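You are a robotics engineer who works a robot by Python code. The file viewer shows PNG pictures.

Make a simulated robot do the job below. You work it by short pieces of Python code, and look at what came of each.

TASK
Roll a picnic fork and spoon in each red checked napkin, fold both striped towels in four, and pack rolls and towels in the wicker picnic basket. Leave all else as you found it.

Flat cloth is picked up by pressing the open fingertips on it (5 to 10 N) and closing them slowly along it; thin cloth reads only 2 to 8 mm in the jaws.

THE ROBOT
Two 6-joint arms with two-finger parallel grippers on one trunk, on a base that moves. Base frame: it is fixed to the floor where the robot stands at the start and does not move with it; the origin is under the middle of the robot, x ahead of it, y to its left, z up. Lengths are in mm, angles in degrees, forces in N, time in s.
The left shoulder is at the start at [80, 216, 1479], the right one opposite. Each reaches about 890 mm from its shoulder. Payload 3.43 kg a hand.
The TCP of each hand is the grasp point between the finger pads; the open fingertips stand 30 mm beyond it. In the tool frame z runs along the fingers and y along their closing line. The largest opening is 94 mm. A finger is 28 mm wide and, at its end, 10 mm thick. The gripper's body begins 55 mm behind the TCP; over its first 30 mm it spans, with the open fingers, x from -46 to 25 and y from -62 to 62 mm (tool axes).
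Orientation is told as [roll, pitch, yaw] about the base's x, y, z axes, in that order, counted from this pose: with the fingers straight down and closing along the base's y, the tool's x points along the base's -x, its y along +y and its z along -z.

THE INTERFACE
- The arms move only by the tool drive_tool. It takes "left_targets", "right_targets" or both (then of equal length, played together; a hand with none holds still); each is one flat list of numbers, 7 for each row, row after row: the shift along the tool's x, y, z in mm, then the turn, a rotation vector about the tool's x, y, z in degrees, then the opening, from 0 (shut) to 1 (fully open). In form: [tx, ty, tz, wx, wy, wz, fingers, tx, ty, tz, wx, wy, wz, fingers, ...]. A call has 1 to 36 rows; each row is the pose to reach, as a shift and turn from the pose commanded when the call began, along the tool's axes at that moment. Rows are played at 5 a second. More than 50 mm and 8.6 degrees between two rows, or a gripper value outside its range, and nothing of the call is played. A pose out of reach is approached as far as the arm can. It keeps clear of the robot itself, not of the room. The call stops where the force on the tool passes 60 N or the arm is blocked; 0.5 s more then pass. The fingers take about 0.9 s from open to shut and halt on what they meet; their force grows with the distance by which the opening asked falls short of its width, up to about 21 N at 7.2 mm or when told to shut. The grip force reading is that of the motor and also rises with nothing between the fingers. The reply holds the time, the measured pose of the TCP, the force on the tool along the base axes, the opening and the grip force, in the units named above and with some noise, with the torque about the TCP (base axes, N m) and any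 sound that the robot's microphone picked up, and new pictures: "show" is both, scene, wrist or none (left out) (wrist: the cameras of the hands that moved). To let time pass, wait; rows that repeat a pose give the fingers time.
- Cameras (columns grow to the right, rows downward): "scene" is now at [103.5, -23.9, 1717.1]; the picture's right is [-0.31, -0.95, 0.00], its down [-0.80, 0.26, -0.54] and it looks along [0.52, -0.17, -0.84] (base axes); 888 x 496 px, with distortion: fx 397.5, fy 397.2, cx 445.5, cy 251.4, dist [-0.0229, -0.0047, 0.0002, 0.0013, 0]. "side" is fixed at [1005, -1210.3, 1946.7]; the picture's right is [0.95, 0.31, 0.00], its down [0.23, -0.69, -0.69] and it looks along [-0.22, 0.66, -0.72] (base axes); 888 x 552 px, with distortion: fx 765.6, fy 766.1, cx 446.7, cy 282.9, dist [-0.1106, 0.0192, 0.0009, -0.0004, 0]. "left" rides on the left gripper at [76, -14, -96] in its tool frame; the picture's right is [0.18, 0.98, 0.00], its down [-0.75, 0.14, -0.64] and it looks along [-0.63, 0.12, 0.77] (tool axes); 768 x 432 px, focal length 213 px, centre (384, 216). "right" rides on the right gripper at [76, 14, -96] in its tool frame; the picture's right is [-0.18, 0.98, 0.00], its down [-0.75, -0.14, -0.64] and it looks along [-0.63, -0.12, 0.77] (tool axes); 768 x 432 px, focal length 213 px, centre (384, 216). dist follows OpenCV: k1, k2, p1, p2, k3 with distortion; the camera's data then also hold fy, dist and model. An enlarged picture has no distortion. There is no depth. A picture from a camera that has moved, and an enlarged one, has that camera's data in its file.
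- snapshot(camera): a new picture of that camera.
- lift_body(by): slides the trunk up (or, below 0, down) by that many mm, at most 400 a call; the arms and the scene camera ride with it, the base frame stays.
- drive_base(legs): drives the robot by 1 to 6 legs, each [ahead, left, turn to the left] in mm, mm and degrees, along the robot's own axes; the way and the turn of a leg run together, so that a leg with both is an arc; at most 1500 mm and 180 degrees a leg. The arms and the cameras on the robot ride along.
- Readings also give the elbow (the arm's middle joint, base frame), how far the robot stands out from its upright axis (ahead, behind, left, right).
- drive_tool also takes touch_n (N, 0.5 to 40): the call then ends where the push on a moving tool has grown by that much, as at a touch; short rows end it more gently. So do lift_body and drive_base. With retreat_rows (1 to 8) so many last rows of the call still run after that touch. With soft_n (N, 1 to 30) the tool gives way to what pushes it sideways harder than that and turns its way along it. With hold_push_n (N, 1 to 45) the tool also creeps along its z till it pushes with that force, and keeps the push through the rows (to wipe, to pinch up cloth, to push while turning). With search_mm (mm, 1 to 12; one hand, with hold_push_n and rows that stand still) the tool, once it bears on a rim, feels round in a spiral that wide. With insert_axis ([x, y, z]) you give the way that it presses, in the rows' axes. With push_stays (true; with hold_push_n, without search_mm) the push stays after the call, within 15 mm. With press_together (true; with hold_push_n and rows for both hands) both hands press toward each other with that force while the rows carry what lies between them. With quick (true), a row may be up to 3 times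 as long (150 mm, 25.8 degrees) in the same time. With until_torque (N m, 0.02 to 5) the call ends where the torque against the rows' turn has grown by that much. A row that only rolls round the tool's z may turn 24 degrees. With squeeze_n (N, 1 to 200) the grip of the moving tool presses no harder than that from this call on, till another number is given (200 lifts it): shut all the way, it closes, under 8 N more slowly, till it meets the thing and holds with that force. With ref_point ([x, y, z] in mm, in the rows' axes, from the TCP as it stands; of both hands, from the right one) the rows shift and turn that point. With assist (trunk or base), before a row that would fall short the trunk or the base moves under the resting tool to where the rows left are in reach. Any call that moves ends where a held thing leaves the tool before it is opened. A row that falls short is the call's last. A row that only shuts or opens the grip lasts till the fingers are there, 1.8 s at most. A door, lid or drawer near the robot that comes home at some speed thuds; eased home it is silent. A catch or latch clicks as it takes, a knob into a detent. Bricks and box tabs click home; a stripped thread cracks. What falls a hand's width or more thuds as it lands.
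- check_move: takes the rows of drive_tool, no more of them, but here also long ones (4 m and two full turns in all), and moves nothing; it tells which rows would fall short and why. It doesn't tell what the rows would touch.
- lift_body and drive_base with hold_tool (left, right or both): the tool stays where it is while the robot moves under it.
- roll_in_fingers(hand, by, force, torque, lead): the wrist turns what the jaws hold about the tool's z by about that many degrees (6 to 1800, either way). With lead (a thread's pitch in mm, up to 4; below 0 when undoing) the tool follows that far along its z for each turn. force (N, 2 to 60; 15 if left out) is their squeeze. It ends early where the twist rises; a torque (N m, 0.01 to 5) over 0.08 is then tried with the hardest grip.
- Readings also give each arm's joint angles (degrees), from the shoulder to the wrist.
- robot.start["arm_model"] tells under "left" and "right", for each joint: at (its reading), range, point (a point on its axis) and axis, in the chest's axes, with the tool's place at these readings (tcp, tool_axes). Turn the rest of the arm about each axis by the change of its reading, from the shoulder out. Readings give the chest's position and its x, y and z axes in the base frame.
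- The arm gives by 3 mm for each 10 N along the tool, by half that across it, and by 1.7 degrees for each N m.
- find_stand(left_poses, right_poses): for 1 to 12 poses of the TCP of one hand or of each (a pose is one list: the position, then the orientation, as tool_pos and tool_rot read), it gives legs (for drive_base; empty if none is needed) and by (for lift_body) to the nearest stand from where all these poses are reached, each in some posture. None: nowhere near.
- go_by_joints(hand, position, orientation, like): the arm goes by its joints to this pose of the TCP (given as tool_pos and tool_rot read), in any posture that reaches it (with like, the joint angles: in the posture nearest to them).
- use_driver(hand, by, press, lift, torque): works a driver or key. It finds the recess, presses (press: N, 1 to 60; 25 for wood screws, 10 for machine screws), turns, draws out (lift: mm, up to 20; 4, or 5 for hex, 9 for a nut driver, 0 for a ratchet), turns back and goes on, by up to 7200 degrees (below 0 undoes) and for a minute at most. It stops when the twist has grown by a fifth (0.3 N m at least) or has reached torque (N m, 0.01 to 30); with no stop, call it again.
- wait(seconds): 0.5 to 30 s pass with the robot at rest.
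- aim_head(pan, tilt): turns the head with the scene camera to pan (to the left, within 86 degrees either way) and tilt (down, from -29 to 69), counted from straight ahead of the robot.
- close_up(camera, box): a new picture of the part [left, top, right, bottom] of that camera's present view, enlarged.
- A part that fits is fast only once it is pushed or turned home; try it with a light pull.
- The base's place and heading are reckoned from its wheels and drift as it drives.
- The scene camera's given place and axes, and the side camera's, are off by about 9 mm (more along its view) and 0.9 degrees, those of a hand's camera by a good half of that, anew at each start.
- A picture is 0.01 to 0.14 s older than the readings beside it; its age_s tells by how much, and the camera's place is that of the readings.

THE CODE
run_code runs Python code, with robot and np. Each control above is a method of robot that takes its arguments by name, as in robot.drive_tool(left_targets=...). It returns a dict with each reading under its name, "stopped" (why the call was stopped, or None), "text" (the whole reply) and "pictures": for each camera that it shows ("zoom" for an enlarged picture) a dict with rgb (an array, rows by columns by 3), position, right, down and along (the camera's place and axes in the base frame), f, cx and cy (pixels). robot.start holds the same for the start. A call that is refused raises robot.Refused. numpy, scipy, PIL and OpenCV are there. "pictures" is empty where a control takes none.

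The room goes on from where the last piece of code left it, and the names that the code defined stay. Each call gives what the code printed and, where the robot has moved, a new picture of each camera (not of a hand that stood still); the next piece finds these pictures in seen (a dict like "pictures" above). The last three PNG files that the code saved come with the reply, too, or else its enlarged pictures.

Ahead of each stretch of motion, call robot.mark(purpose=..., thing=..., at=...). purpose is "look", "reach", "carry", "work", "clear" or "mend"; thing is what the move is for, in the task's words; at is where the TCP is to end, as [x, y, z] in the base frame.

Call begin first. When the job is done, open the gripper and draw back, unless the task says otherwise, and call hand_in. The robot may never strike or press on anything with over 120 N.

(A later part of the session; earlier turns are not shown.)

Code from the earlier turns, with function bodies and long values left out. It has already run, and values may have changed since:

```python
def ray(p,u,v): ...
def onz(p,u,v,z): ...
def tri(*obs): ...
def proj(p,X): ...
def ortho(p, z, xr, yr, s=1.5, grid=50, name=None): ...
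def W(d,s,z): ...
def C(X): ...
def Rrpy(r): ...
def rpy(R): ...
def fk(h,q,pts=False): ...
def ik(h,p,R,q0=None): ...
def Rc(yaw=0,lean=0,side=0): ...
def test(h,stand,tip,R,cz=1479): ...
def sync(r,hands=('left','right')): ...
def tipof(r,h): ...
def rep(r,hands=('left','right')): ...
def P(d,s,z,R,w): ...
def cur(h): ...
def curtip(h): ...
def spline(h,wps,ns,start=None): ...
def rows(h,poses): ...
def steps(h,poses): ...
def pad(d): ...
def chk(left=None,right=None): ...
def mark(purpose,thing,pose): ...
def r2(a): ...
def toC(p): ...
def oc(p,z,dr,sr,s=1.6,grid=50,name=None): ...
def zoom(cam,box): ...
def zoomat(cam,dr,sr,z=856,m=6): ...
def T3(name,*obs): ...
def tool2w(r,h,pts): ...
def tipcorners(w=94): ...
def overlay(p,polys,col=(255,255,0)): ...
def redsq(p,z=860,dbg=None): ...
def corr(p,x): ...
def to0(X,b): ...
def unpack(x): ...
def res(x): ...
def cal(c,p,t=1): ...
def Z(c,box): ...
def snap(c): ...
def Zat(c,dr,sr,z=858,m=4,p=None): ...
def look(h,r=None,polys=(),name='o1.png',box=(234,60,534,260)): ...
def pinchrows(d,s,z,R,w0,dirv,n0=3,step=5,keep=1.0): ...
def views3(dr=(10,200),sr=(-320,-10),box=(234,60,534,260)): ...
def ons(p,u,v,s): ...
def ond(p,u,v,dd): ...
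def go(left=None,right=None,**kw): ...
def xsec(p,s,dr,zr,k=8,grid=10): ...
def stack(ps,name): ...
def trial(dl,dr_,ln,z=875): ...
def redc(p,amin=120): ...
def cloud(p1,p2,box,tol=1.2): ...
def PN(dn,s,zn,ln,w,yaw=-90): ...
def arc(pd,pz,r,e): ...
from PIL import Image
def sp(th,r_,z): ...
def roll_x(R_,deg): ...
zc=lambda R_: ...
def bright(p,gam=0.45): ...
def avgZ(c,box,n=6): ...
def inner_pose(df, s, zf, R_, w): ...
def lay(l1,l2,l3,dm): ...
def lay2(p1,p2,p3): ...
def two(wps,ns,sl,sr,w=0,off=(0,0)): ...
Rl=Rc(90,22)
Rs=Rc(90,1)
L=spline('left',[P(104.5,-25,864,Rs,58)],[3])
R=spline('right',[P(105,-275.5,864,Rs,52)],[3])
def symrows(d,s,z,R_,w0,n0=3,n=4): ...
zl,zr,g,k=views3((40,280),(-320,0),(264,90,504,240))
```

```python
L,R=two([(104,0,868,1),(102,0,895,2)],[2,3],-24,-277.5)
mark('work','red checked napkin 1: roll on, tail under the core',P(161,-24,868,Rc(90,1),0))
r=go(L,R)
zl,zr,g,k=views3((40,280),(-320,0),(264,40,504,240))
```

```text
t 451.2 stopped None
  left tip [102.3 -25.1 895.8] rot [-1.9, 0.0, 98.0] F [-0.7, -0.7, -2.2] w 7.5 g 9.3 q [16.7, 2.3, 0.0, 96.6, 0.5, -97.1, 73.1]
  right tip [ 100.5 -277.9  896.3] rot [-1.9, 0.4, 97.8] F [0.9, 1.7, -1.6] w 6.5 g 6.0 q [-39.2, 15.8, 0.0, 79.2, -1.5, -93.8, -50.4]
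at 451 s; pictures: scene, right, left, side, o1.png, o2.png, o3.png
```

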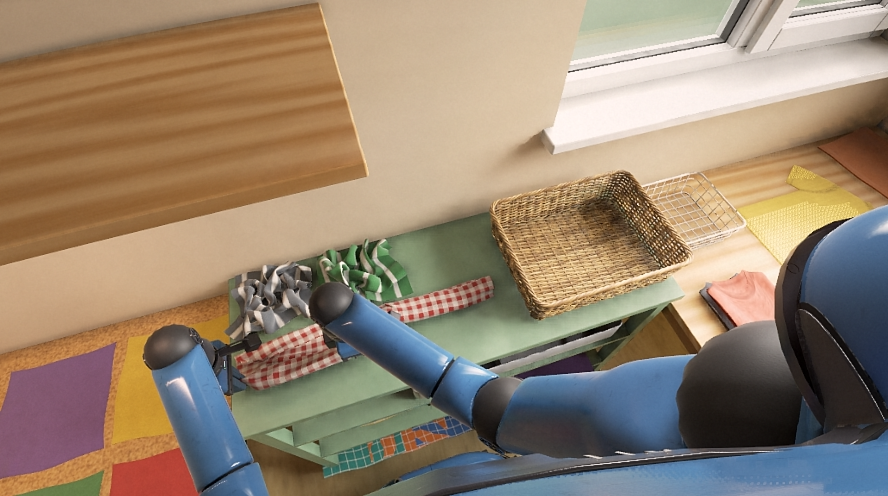

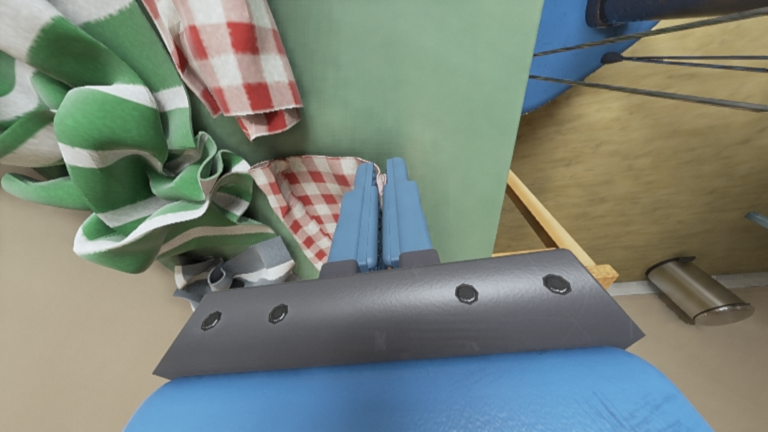

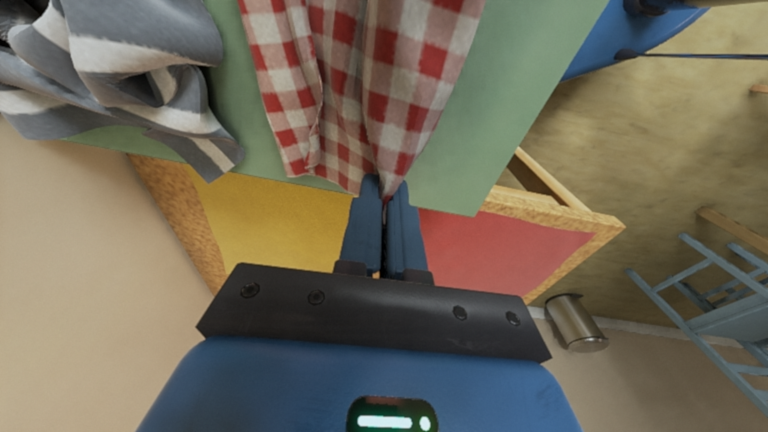

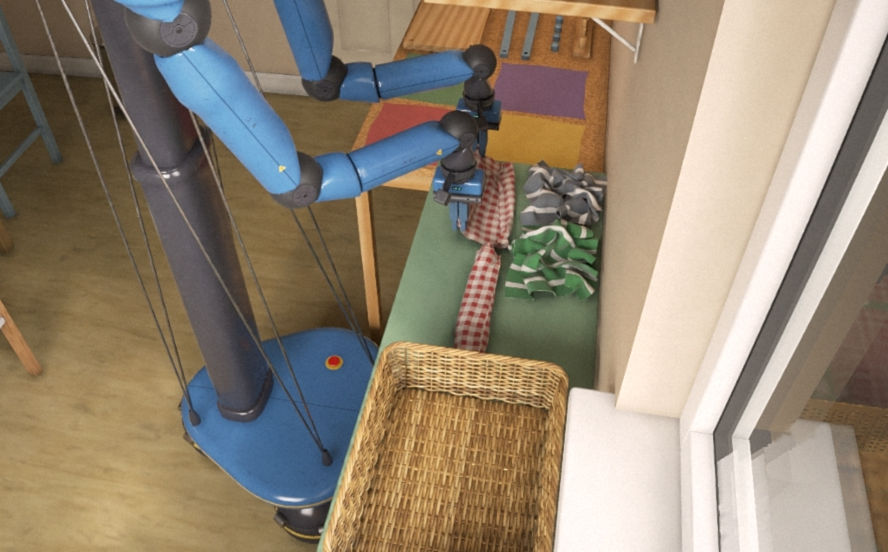

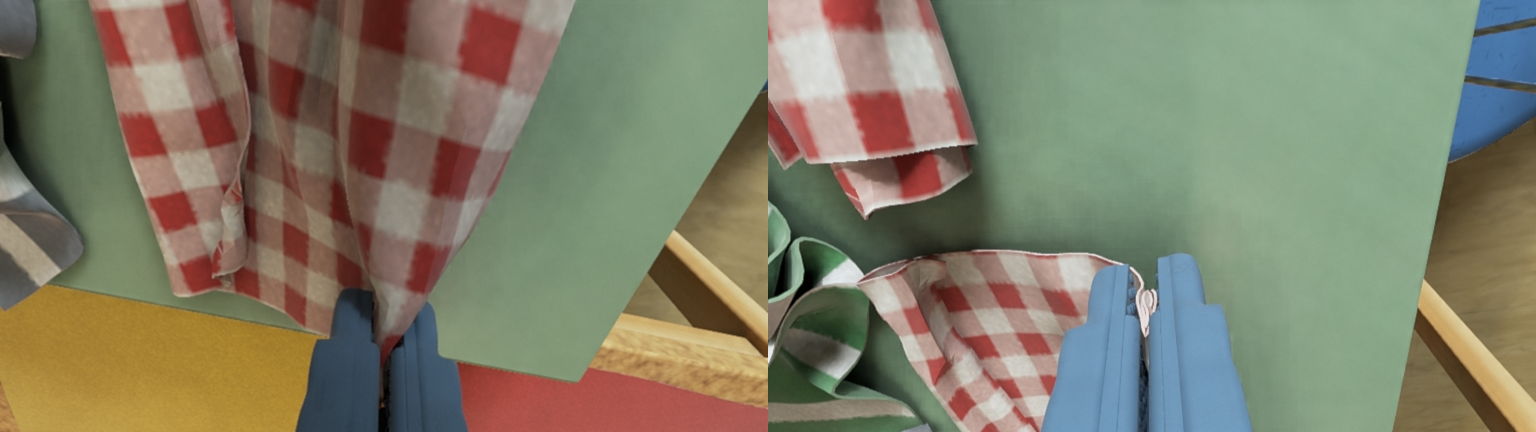

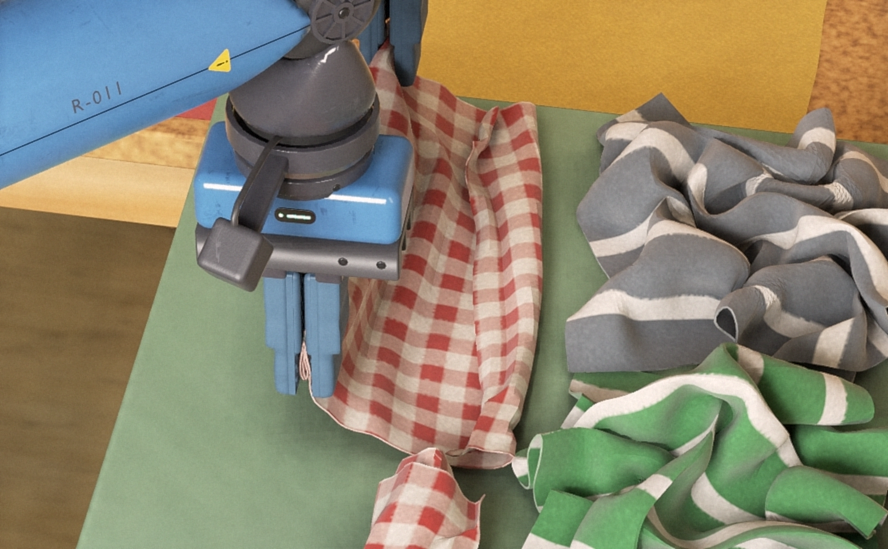

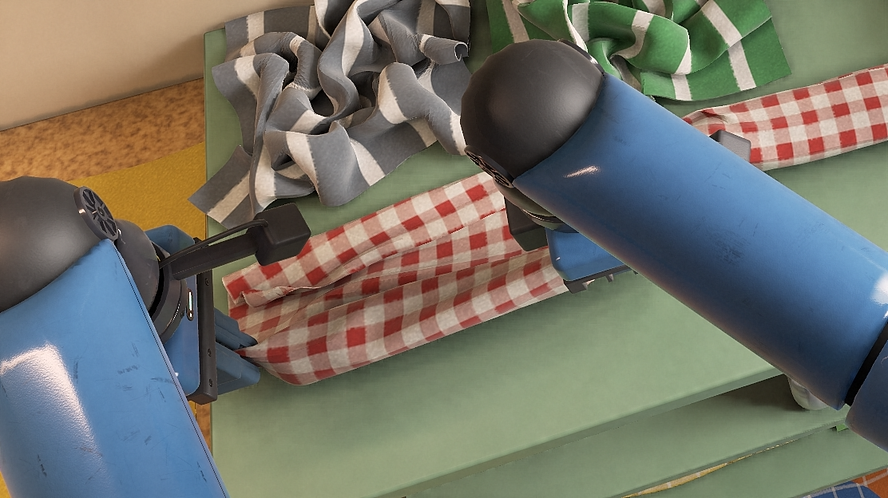

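```python
L,R=two([(85,0,955,8),(50,0,1003,14)],[3,4],-24,-277.5)
chk(L,R)
r=go(L,R)
zl,zr,g,k=views3((0,200),(-320,0),(264,40,504,240))
g=Zat('side',(0,200),(-300,0),z=[860,1030]);Image.fromarray(g['rgb']).save('o2.png')
k=Zat('scene',(0,160),(-300,0),z=[860,1010]);Image.fromarray(k['rgb']).save('o3.png')
```

```text
{'left': (7, (np.float64(23.3), np.float64(2.0))), 'right': (7, (np.float64(23.3), np.float64(2.0)))} every row is in reach
t 453.3 stopped None
  left tip [  50.9  -24.8 1003.6] rot [-13.8, -0.2, 97.9] F [-0.4, -1.1, -1.1] w 7.5 g 9.4 q [22.7, -9.1, 0.0, 127.1, 5.3, -105.2, 69.0]
  right tip [  49.7 -277.7 1004.7] rot [-13.7, 0.0, 97.7] F [0.3, 0.5, -1.6] w 6.5 g 5.5 q [-48.5, 7.1, 0.0, 109.6, -10.7, -107.2, -45.0]
at 454 s; pictures: scene, right, left, side, o1.png, o2.png, o3.png
```

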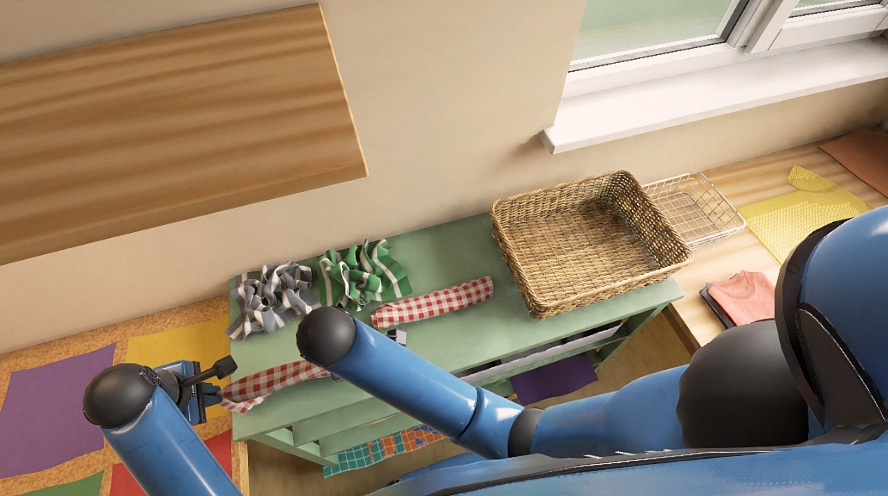

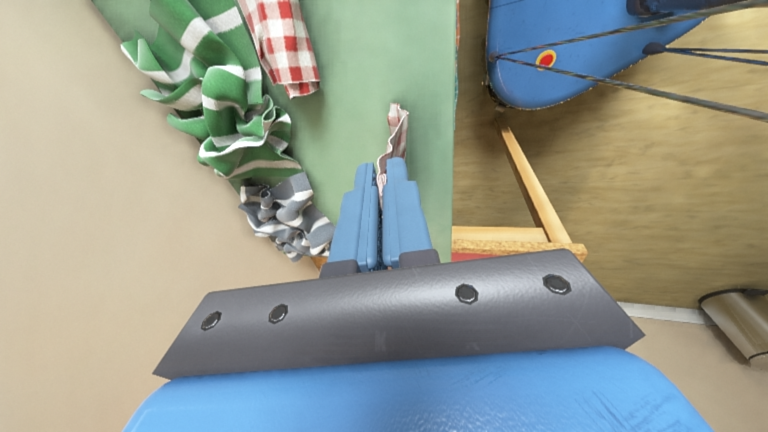

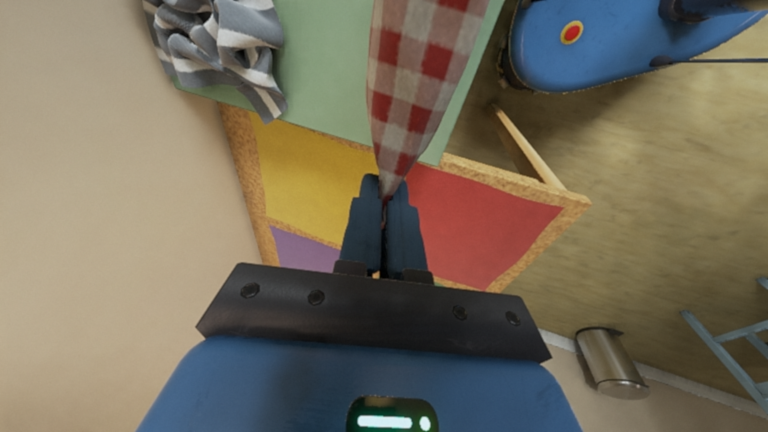

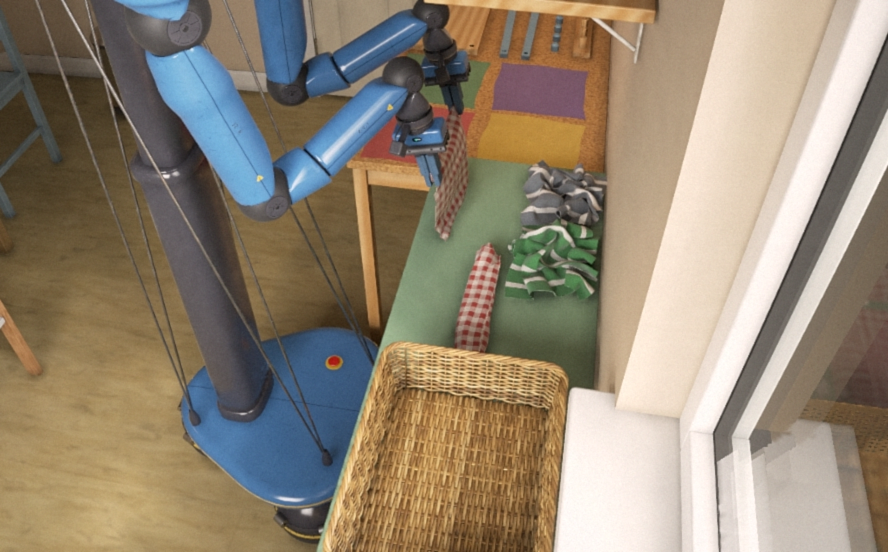

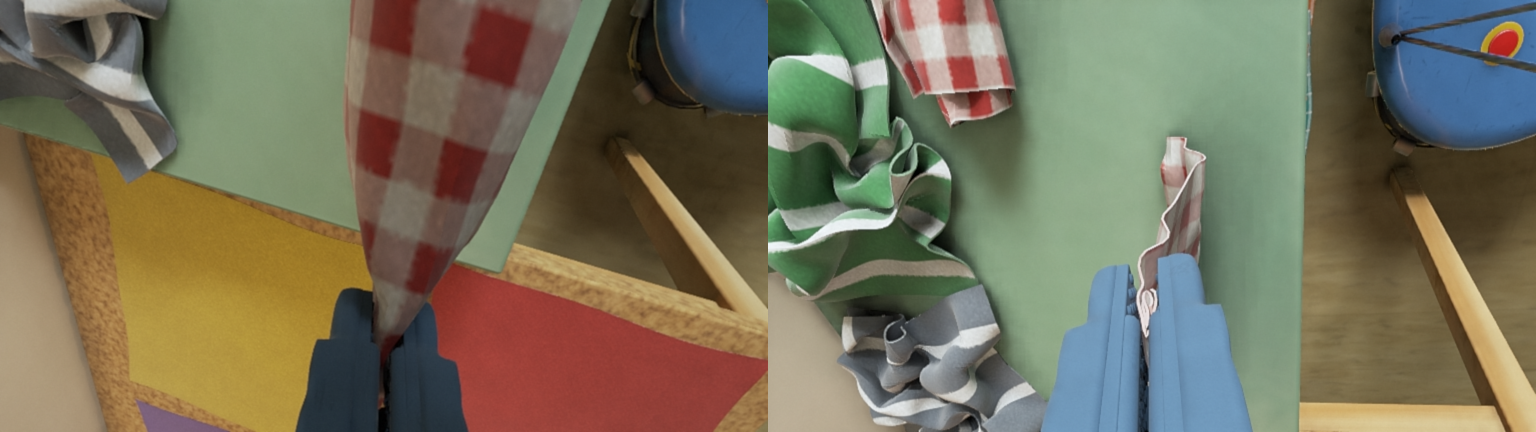

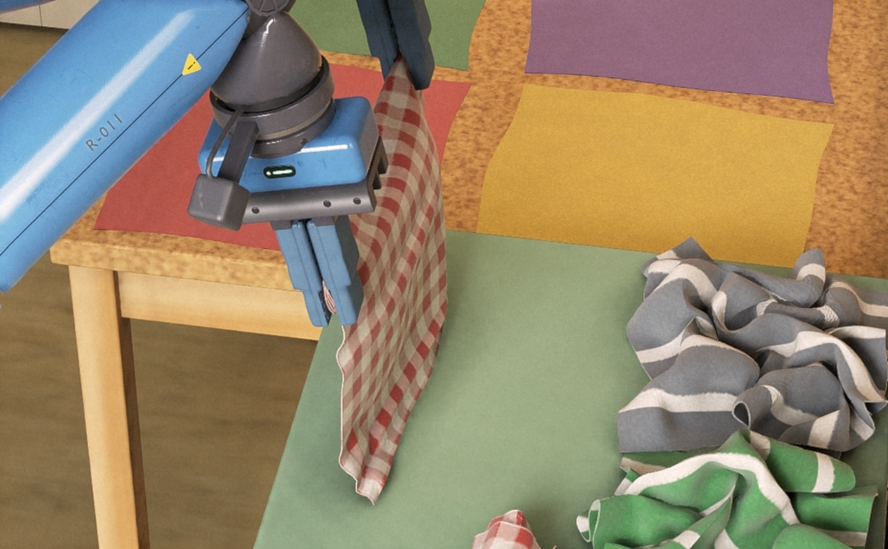

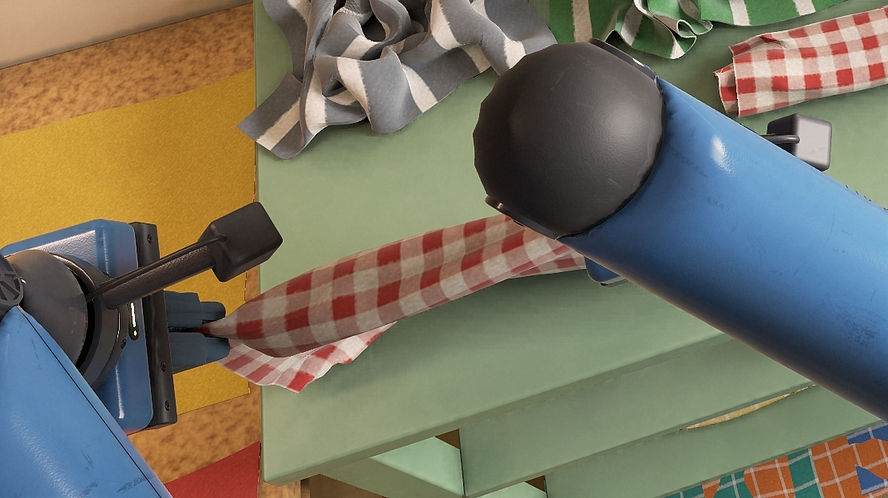

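```python
T3('tail R',(g,374,503),(zr,1176-768,138))
T3('tail L?',(g,446,312),(k,299,391))
z3=Zat('side',(30,100),(-300,-250),z=[860,930]);Image.fromarray(z3['rgb']).save('o3.png')
z2=Z('right',(364,90,434,170));Image.fromarray(z2['rgb']).save('o2.png')
```

```text
tail R [  71.5 -285.5  855.4] [0.9, 0.9]
tail L? [ 75.1  13.  779.6] [3.3, 3.3]
at 454 s; pictures: o3.png, o2.png
```

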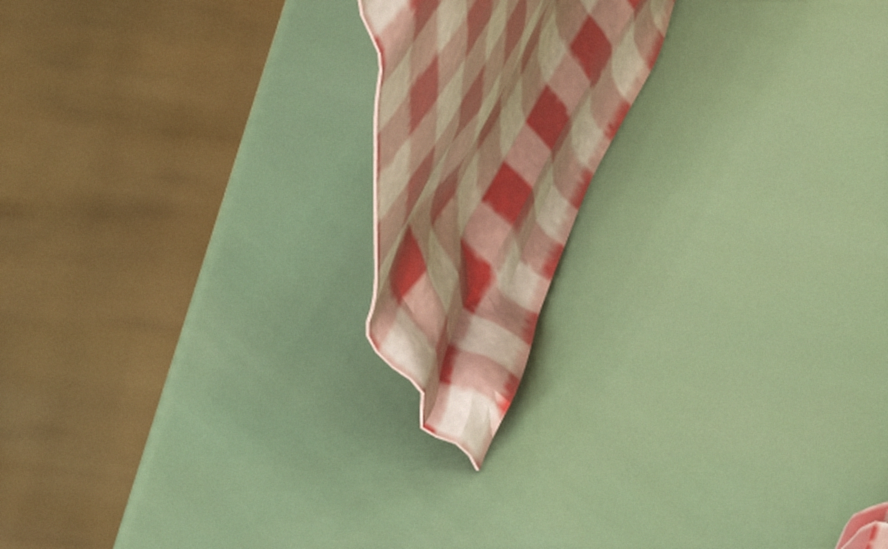

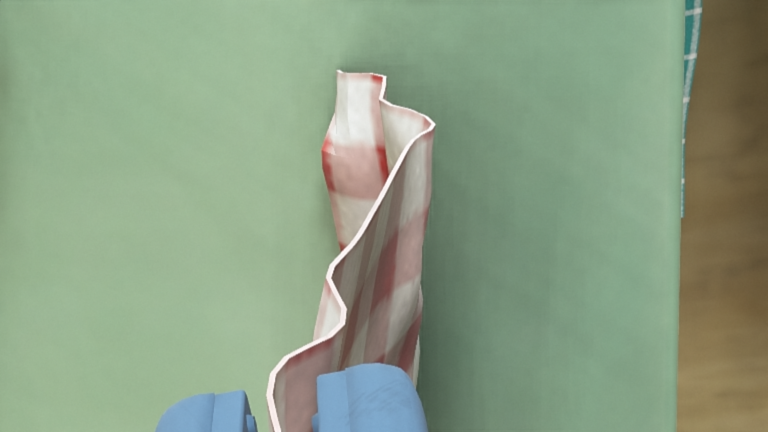

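```python
L,R=two([(28,0,1018,12),(6,0,1016,10),(36,0,1000,10),(76,0,962,8),(120,0,915,5),(160,0,879,2),(171,0,868,1)],[2,2,3,3,3,3,2],-24,-277.5)
c=chk(L,R)
```

```text
{'left': (18, (np.float64(22.6), np.float64(1.0))), 'right': (18, (np.float64(22.6), np.float64(1.0)))} every row is in reach
at 454 s; pictures: scene, side
```

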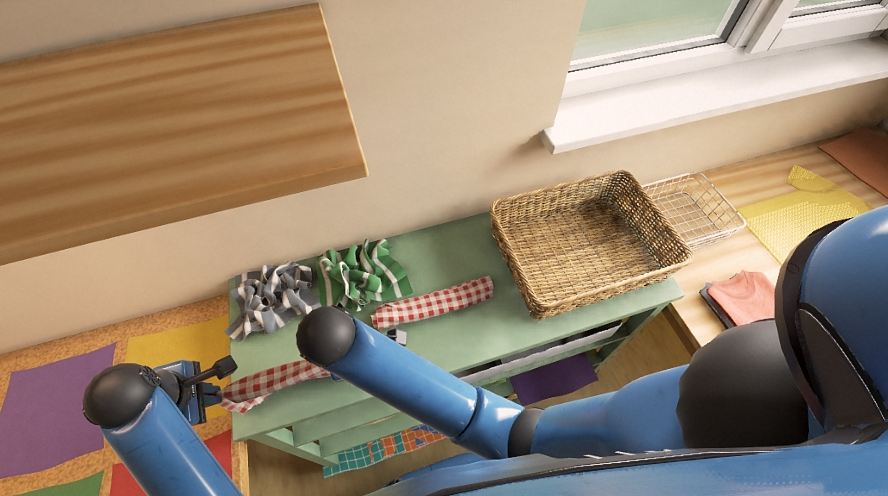

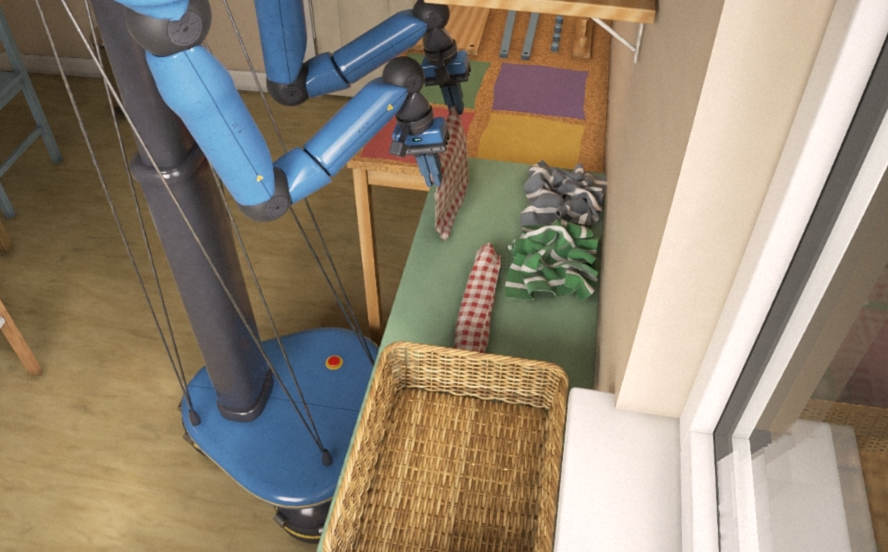

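```python
r=go(L,R)
zl,zr,g,k=views3((0,220),(-320,0),(264,40,664,260))
```

```text
t 458.4 stopped None
  left tip [171.5 -24.5 868.2] rot [-0.9, -0.1, 98.0] F [0.3, -1.1, -0.8] w 7.4 g 9.6 q [13.9, 13.9, 0.0, 76.9, 0.1, -89.9, 75.8]
  right tip [ 170.6 -278.1  869.1] rot [-0.8, 0.0, 97.8] F [0.0, -0.4, -0.7] w 6.4 g 5.6 q [-33.8, 27.4, 0.0, 56.6, -0.5, -83.3, -55.7]
at 460 s; pictures: scene, right, left, side, o1.png, o2.png, o3.png
```

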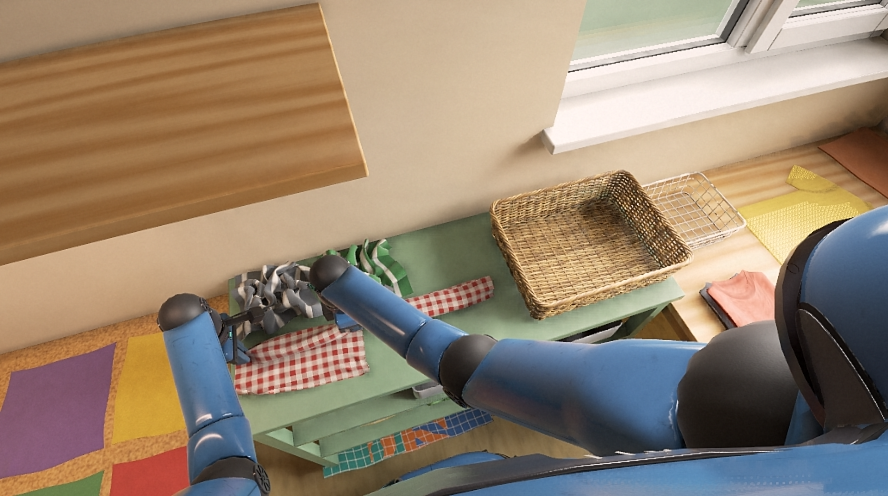

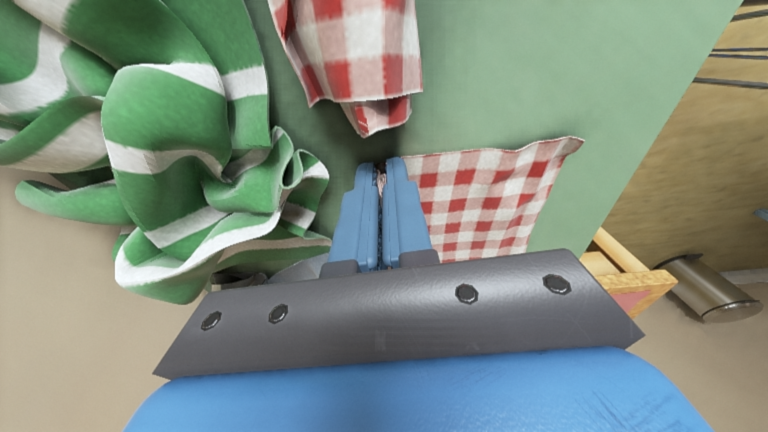

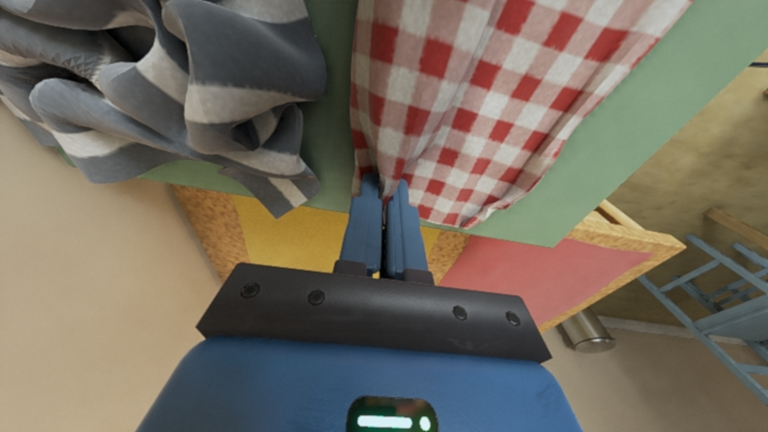

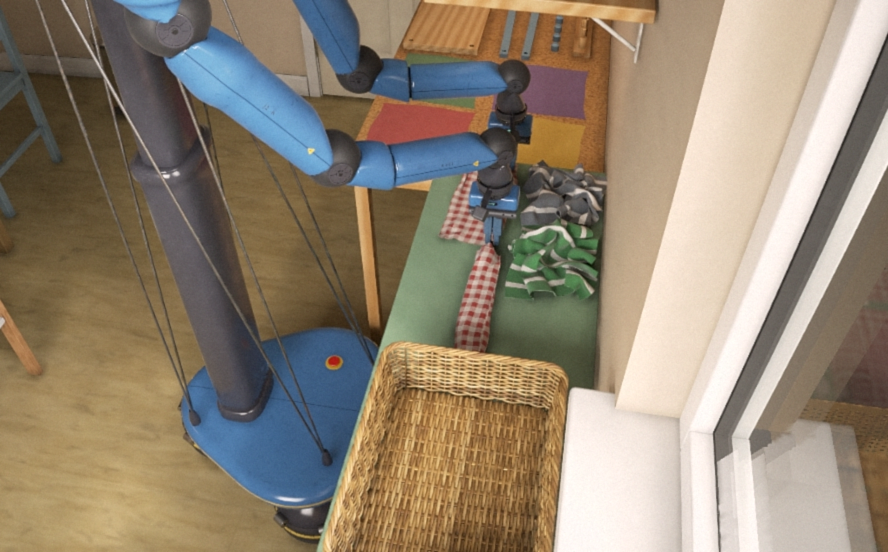

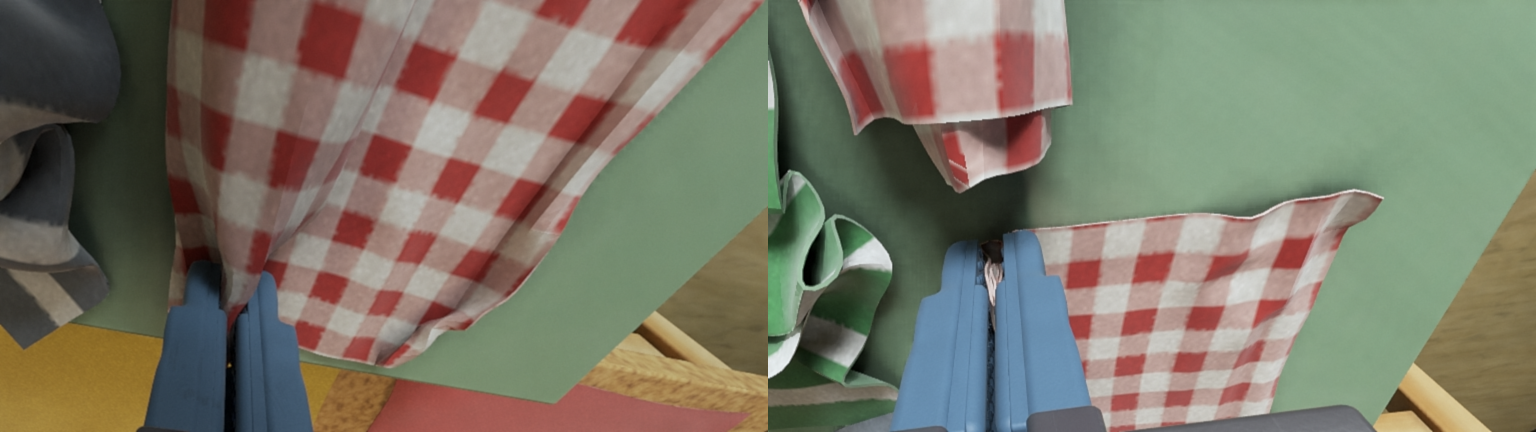

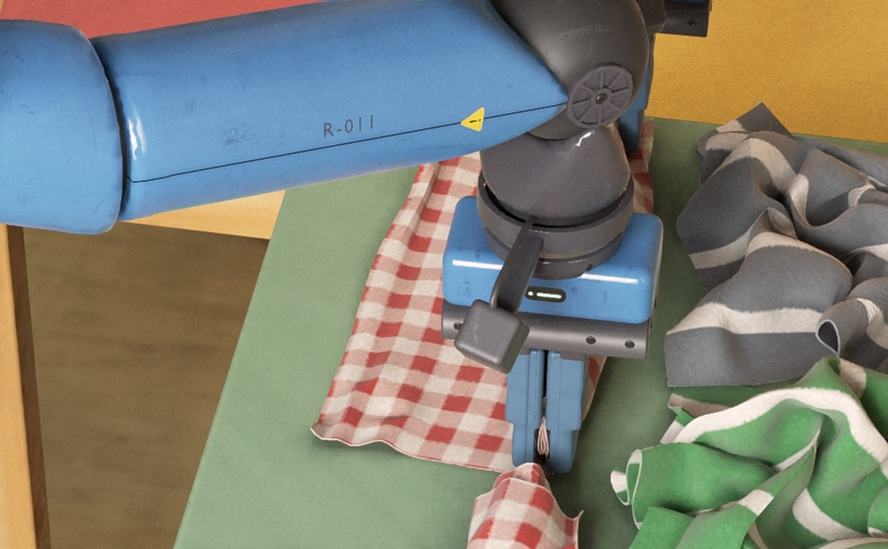

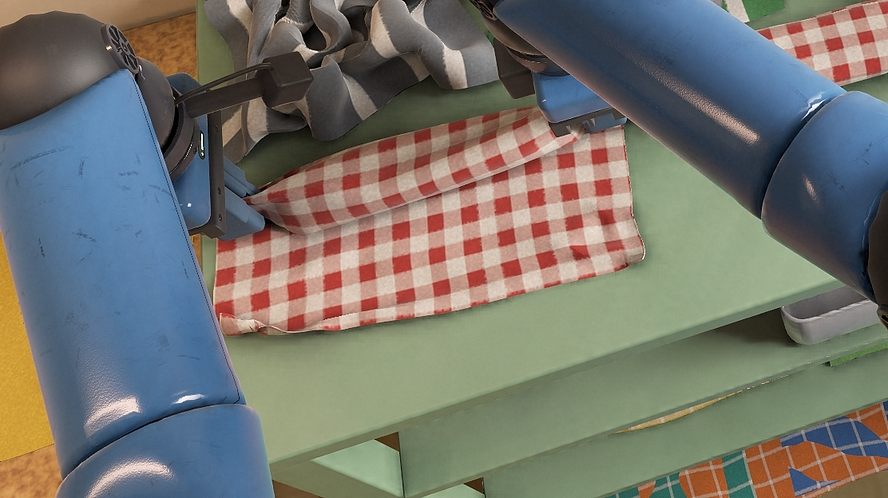

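```python
m=oc(k,862,(40,220),(-320,20),2.5,20);Image.fromarray(m).save('o1.png')
T3('tail R corner',(g,312,430),(zr,1383-768,198),(k,645,258))
T3('tail L corner',(zl,385,366),(k,224,333))
print('R edge',[C(onz(zr,u-768,v,863)).round(1) for u,v in [(1343,235),(1325,275),(1300,335),(1275,400)]])
print('L edge',[C(onz(zl,u,v,864)).round(1) for u,v in [(440,335),(480,318),(520,288),(555,238),(610,160)]])
z2=Z('left',(430,170,560,250));Image.fromarray(z2['rgb']).save('o2.png')
```

```text
tail R corner [  56.1 -283.6  867.5] [0.5, 2.1, 2.0]
tail L corner [ 96.7  -4.3 860.3] [4.2, 4.2]
R edge [array([  59.8, -268.2,  863. ]), array([  60.8, -253.5,  863. ]), array([  61.9, -226.8,  863. ]), array([  62.5, -189.3,  863. ])]
L edge [array([ 85.4, -22.5, 864. ]), array([ 75. , -33.3, 864. ]), array([ 68.8, -48.3, 864. ]), array([ 69.9, -67.8, 864. ]), array([ 71.1, -92.4, 864. ])]
at 463 s; pictures: o1.png, o2.png
```

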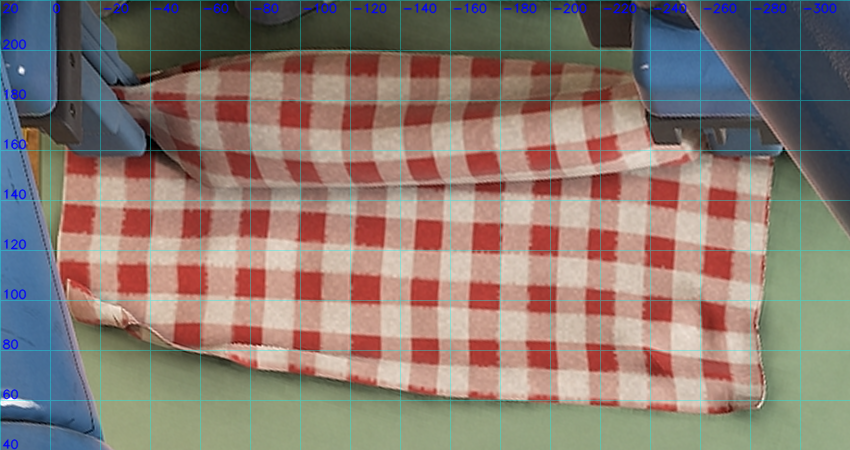

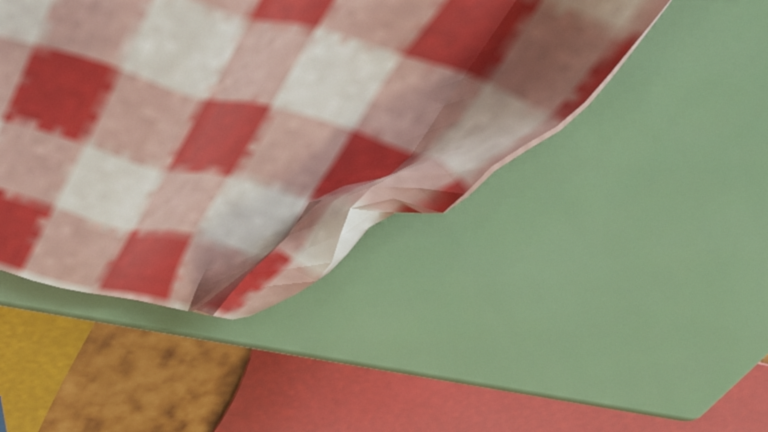

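```python
Rl=Rc(90,1);Rs=Rc(90,2)
L=[P(171,-24,868,Rl,26)];R=[P(171,-277.5,868,Rl,26)]
L+=spline('left',[P(170,-24,905,Rl,28),P(115,-29,908,Rs,28),P(87,-32,884,Rs,28),P(87,-32,864.5,Rs,28)],[2,2,2,2],start=L[-1])
R+=spline('right',[P(170,-277.5,905,Rl,26),P(100,-270,908,Rs,22),P(64,-266,884,Rs,22),P(64,-266,864.5,Rs,22)],[2,2,2,2],start=R[-1])
chk(L,R)
mark('reach','red checked napkin 1: tail edge',L[-1])
r=go(L,R)
zl,zr,g,k=views3((0,220),(-320,0),(264,90,504,240))
```

```text
{'left': (9, (np.float64(32.3), np.float64(0.5))), 'right': (9, (np.float64(41.2), np.float64(0.5)))} every row is in reach
t 469.7 stopped None
  left tip [ 87.4 -32.2 864.7] rot [-1.8, 0.0, 97.9] F [-0.3, -1.2, -0.8] w 26.4 g 0.0 q [16.3, -0.2, 0.0, 93.9, 0.5, -92.0, 73.4]
  right tip [  63.3 -265.7  866.1] rot [-1.9, 0.0, 97.8] F [-0.1, 0.1, -1.6] w 22.4 g 0.0 q [-43.4, 12.6, 0.0, 78.3, -1.3, -89.6, -46.1]
at 470 s; pictures: scene, right, left, side, o1.png, o2.png, o3.png
```

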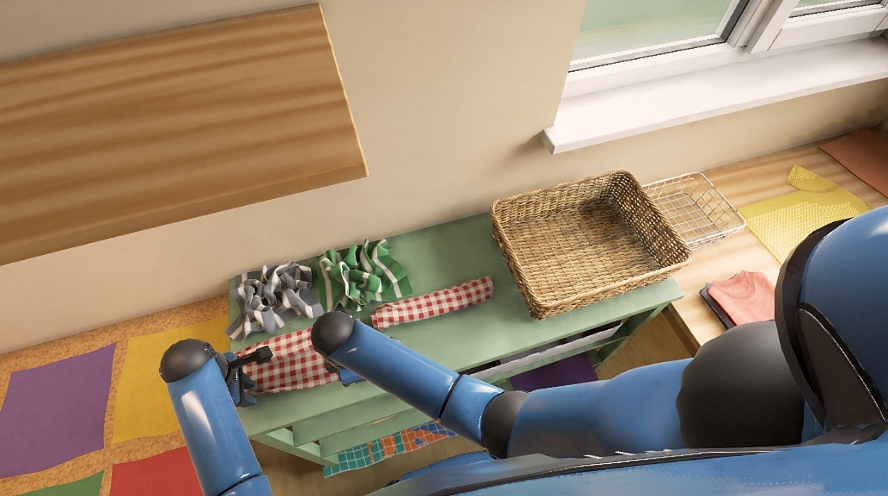

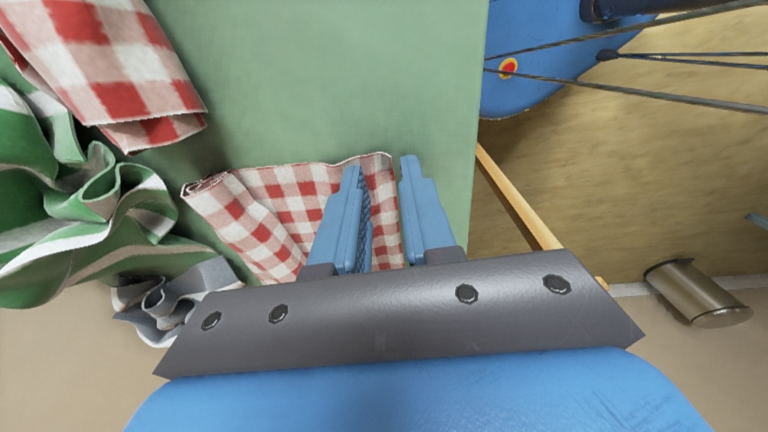

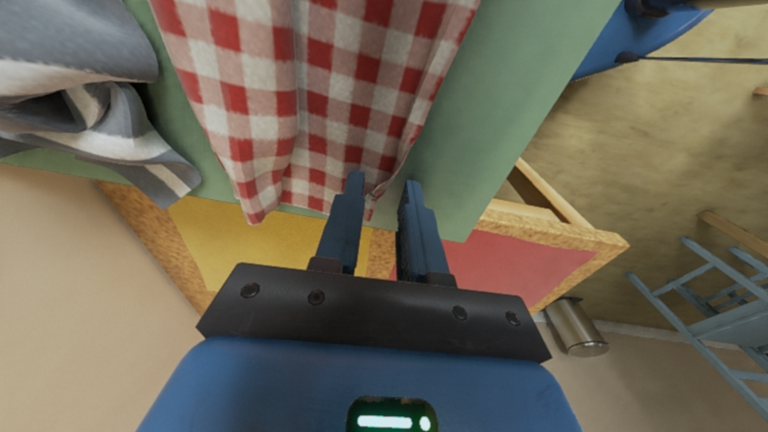

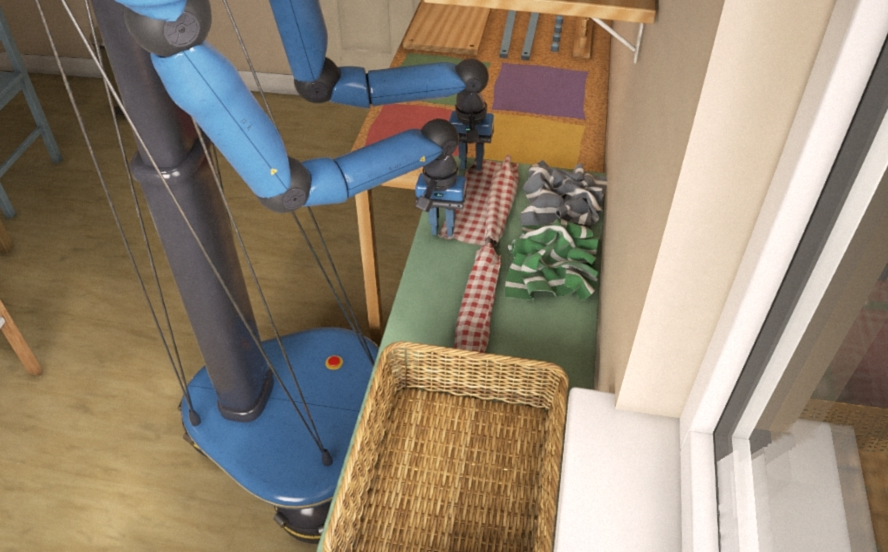

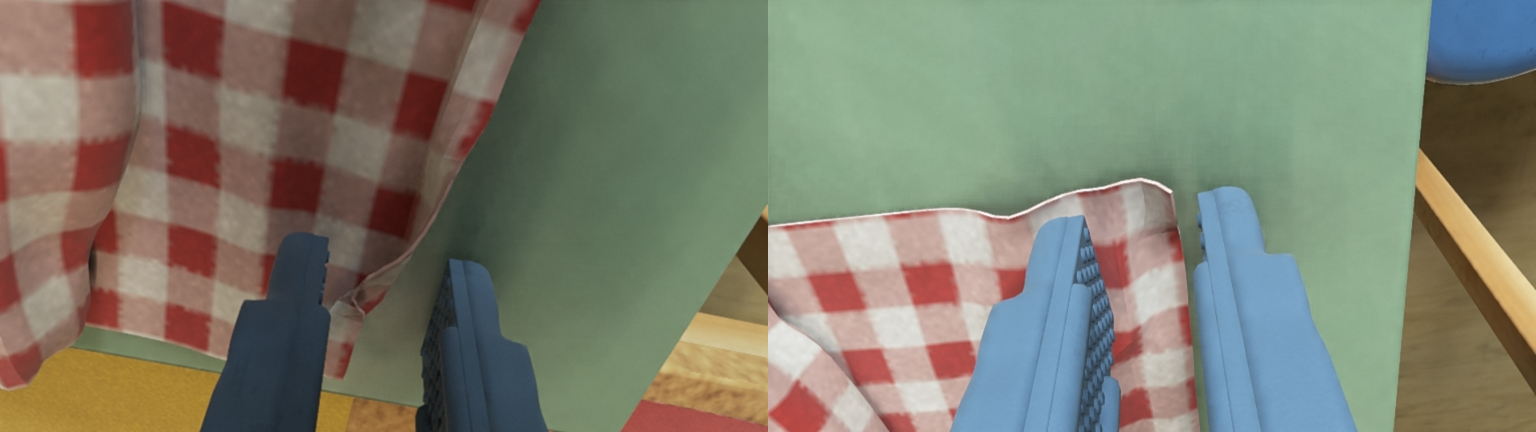

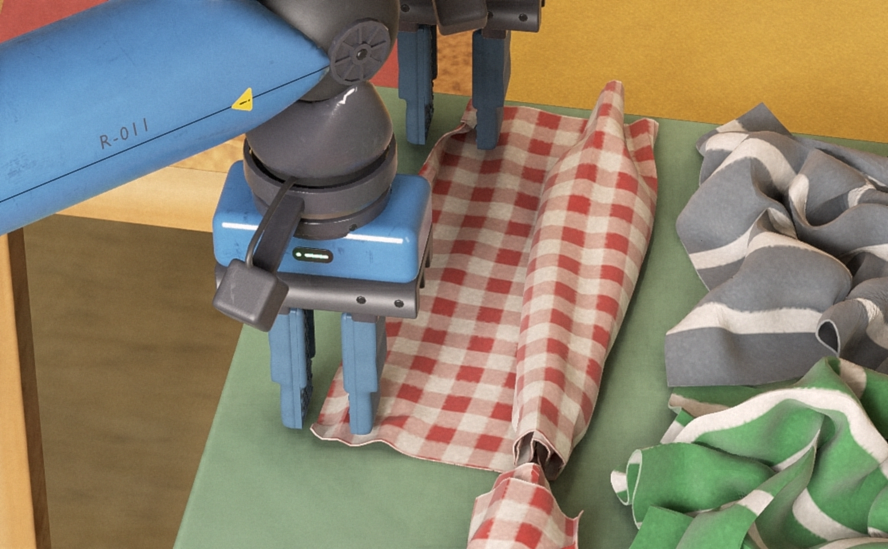

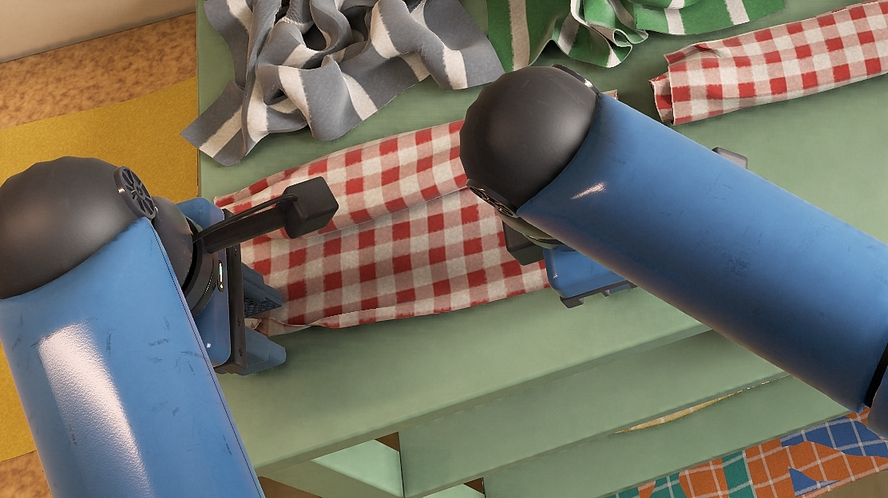

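```python
Rs=Rc(90,2)
Lp=pinchrows(87,-32,863.8,Rs,26,(1,0),n0=4,step=5);Rp=pinchrows(64,-266,864.3,Rs,22,(1,0),n0=4,step=4)
print(len(Lp),len(Rp))
r=go(Lp+[Lp[-1]],Rp+[Rp[-1]],hold_push_n=6)
zl,zr,g,k=views3((0,220),(-320,0),(304,110,464,220))
L=spline('left',[P(98,-31,878,Rc(90,1),0),P(110,-31,910,Rc(90,-2),0),P(146,-31,931,Rc(90,-8),0),P(182,-31,919,Rc(90,-15),0),P(199,-31,898,Rc(90,-19),0),P(200,-31,884,Rc(90,-19),0)],[2,2,2,2,2,2])
R=spline('right',[P(76,-267,882,Rc(90,1),0),P(99,-267,924,Rc(90,-2),0),P(144,-267,942,Rc(90,-8),0),P(184,-267,925,Rc(90,-15),0),P(202,-267,898,Rc(90,-19),0),P(201,-267,881,Rc(90,-19),0)],[2,2,2,2,2,2])
c=chk(L,R)
```

```text
9 9
t 476.8 stopped None
  left tip [ 96.6 -32.9 860.7] rot [-1.9, -0.2, 97.9] F [-3.4, -1.6, 5.6] w 6.1 g 21.2 q [15.7, 1.3, 0.0, 91.3, 0.4, -90.8, 73.9]
  right tip [  70.2 -265.8  861.2] rot [-1.7, 0.1, 97.8] F [-2.0, 0.3, 5.2] w 2.0 g 5.6 q [-42.7, 13.9, 0.0, 75.6, -1.2, -88.3, -46.8]
{'left': (12, (np.float64(23.0), np.float64(3.5))), 'right': (12, (np.float64(26.2), np.float64(3.5)))} right hand would fall short: row 9, 10, 11, 12 (row 9: the arm is stretched; short by 6.0 mm and 1.0 degrees; the last pose is in reach with the trunk moved by -100.0 mm; with assist the robot looks for a place from which the rows are in reach)
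at 477 s; pictures: scene, right, left, side, o1.png, o2.png, o3.png
```

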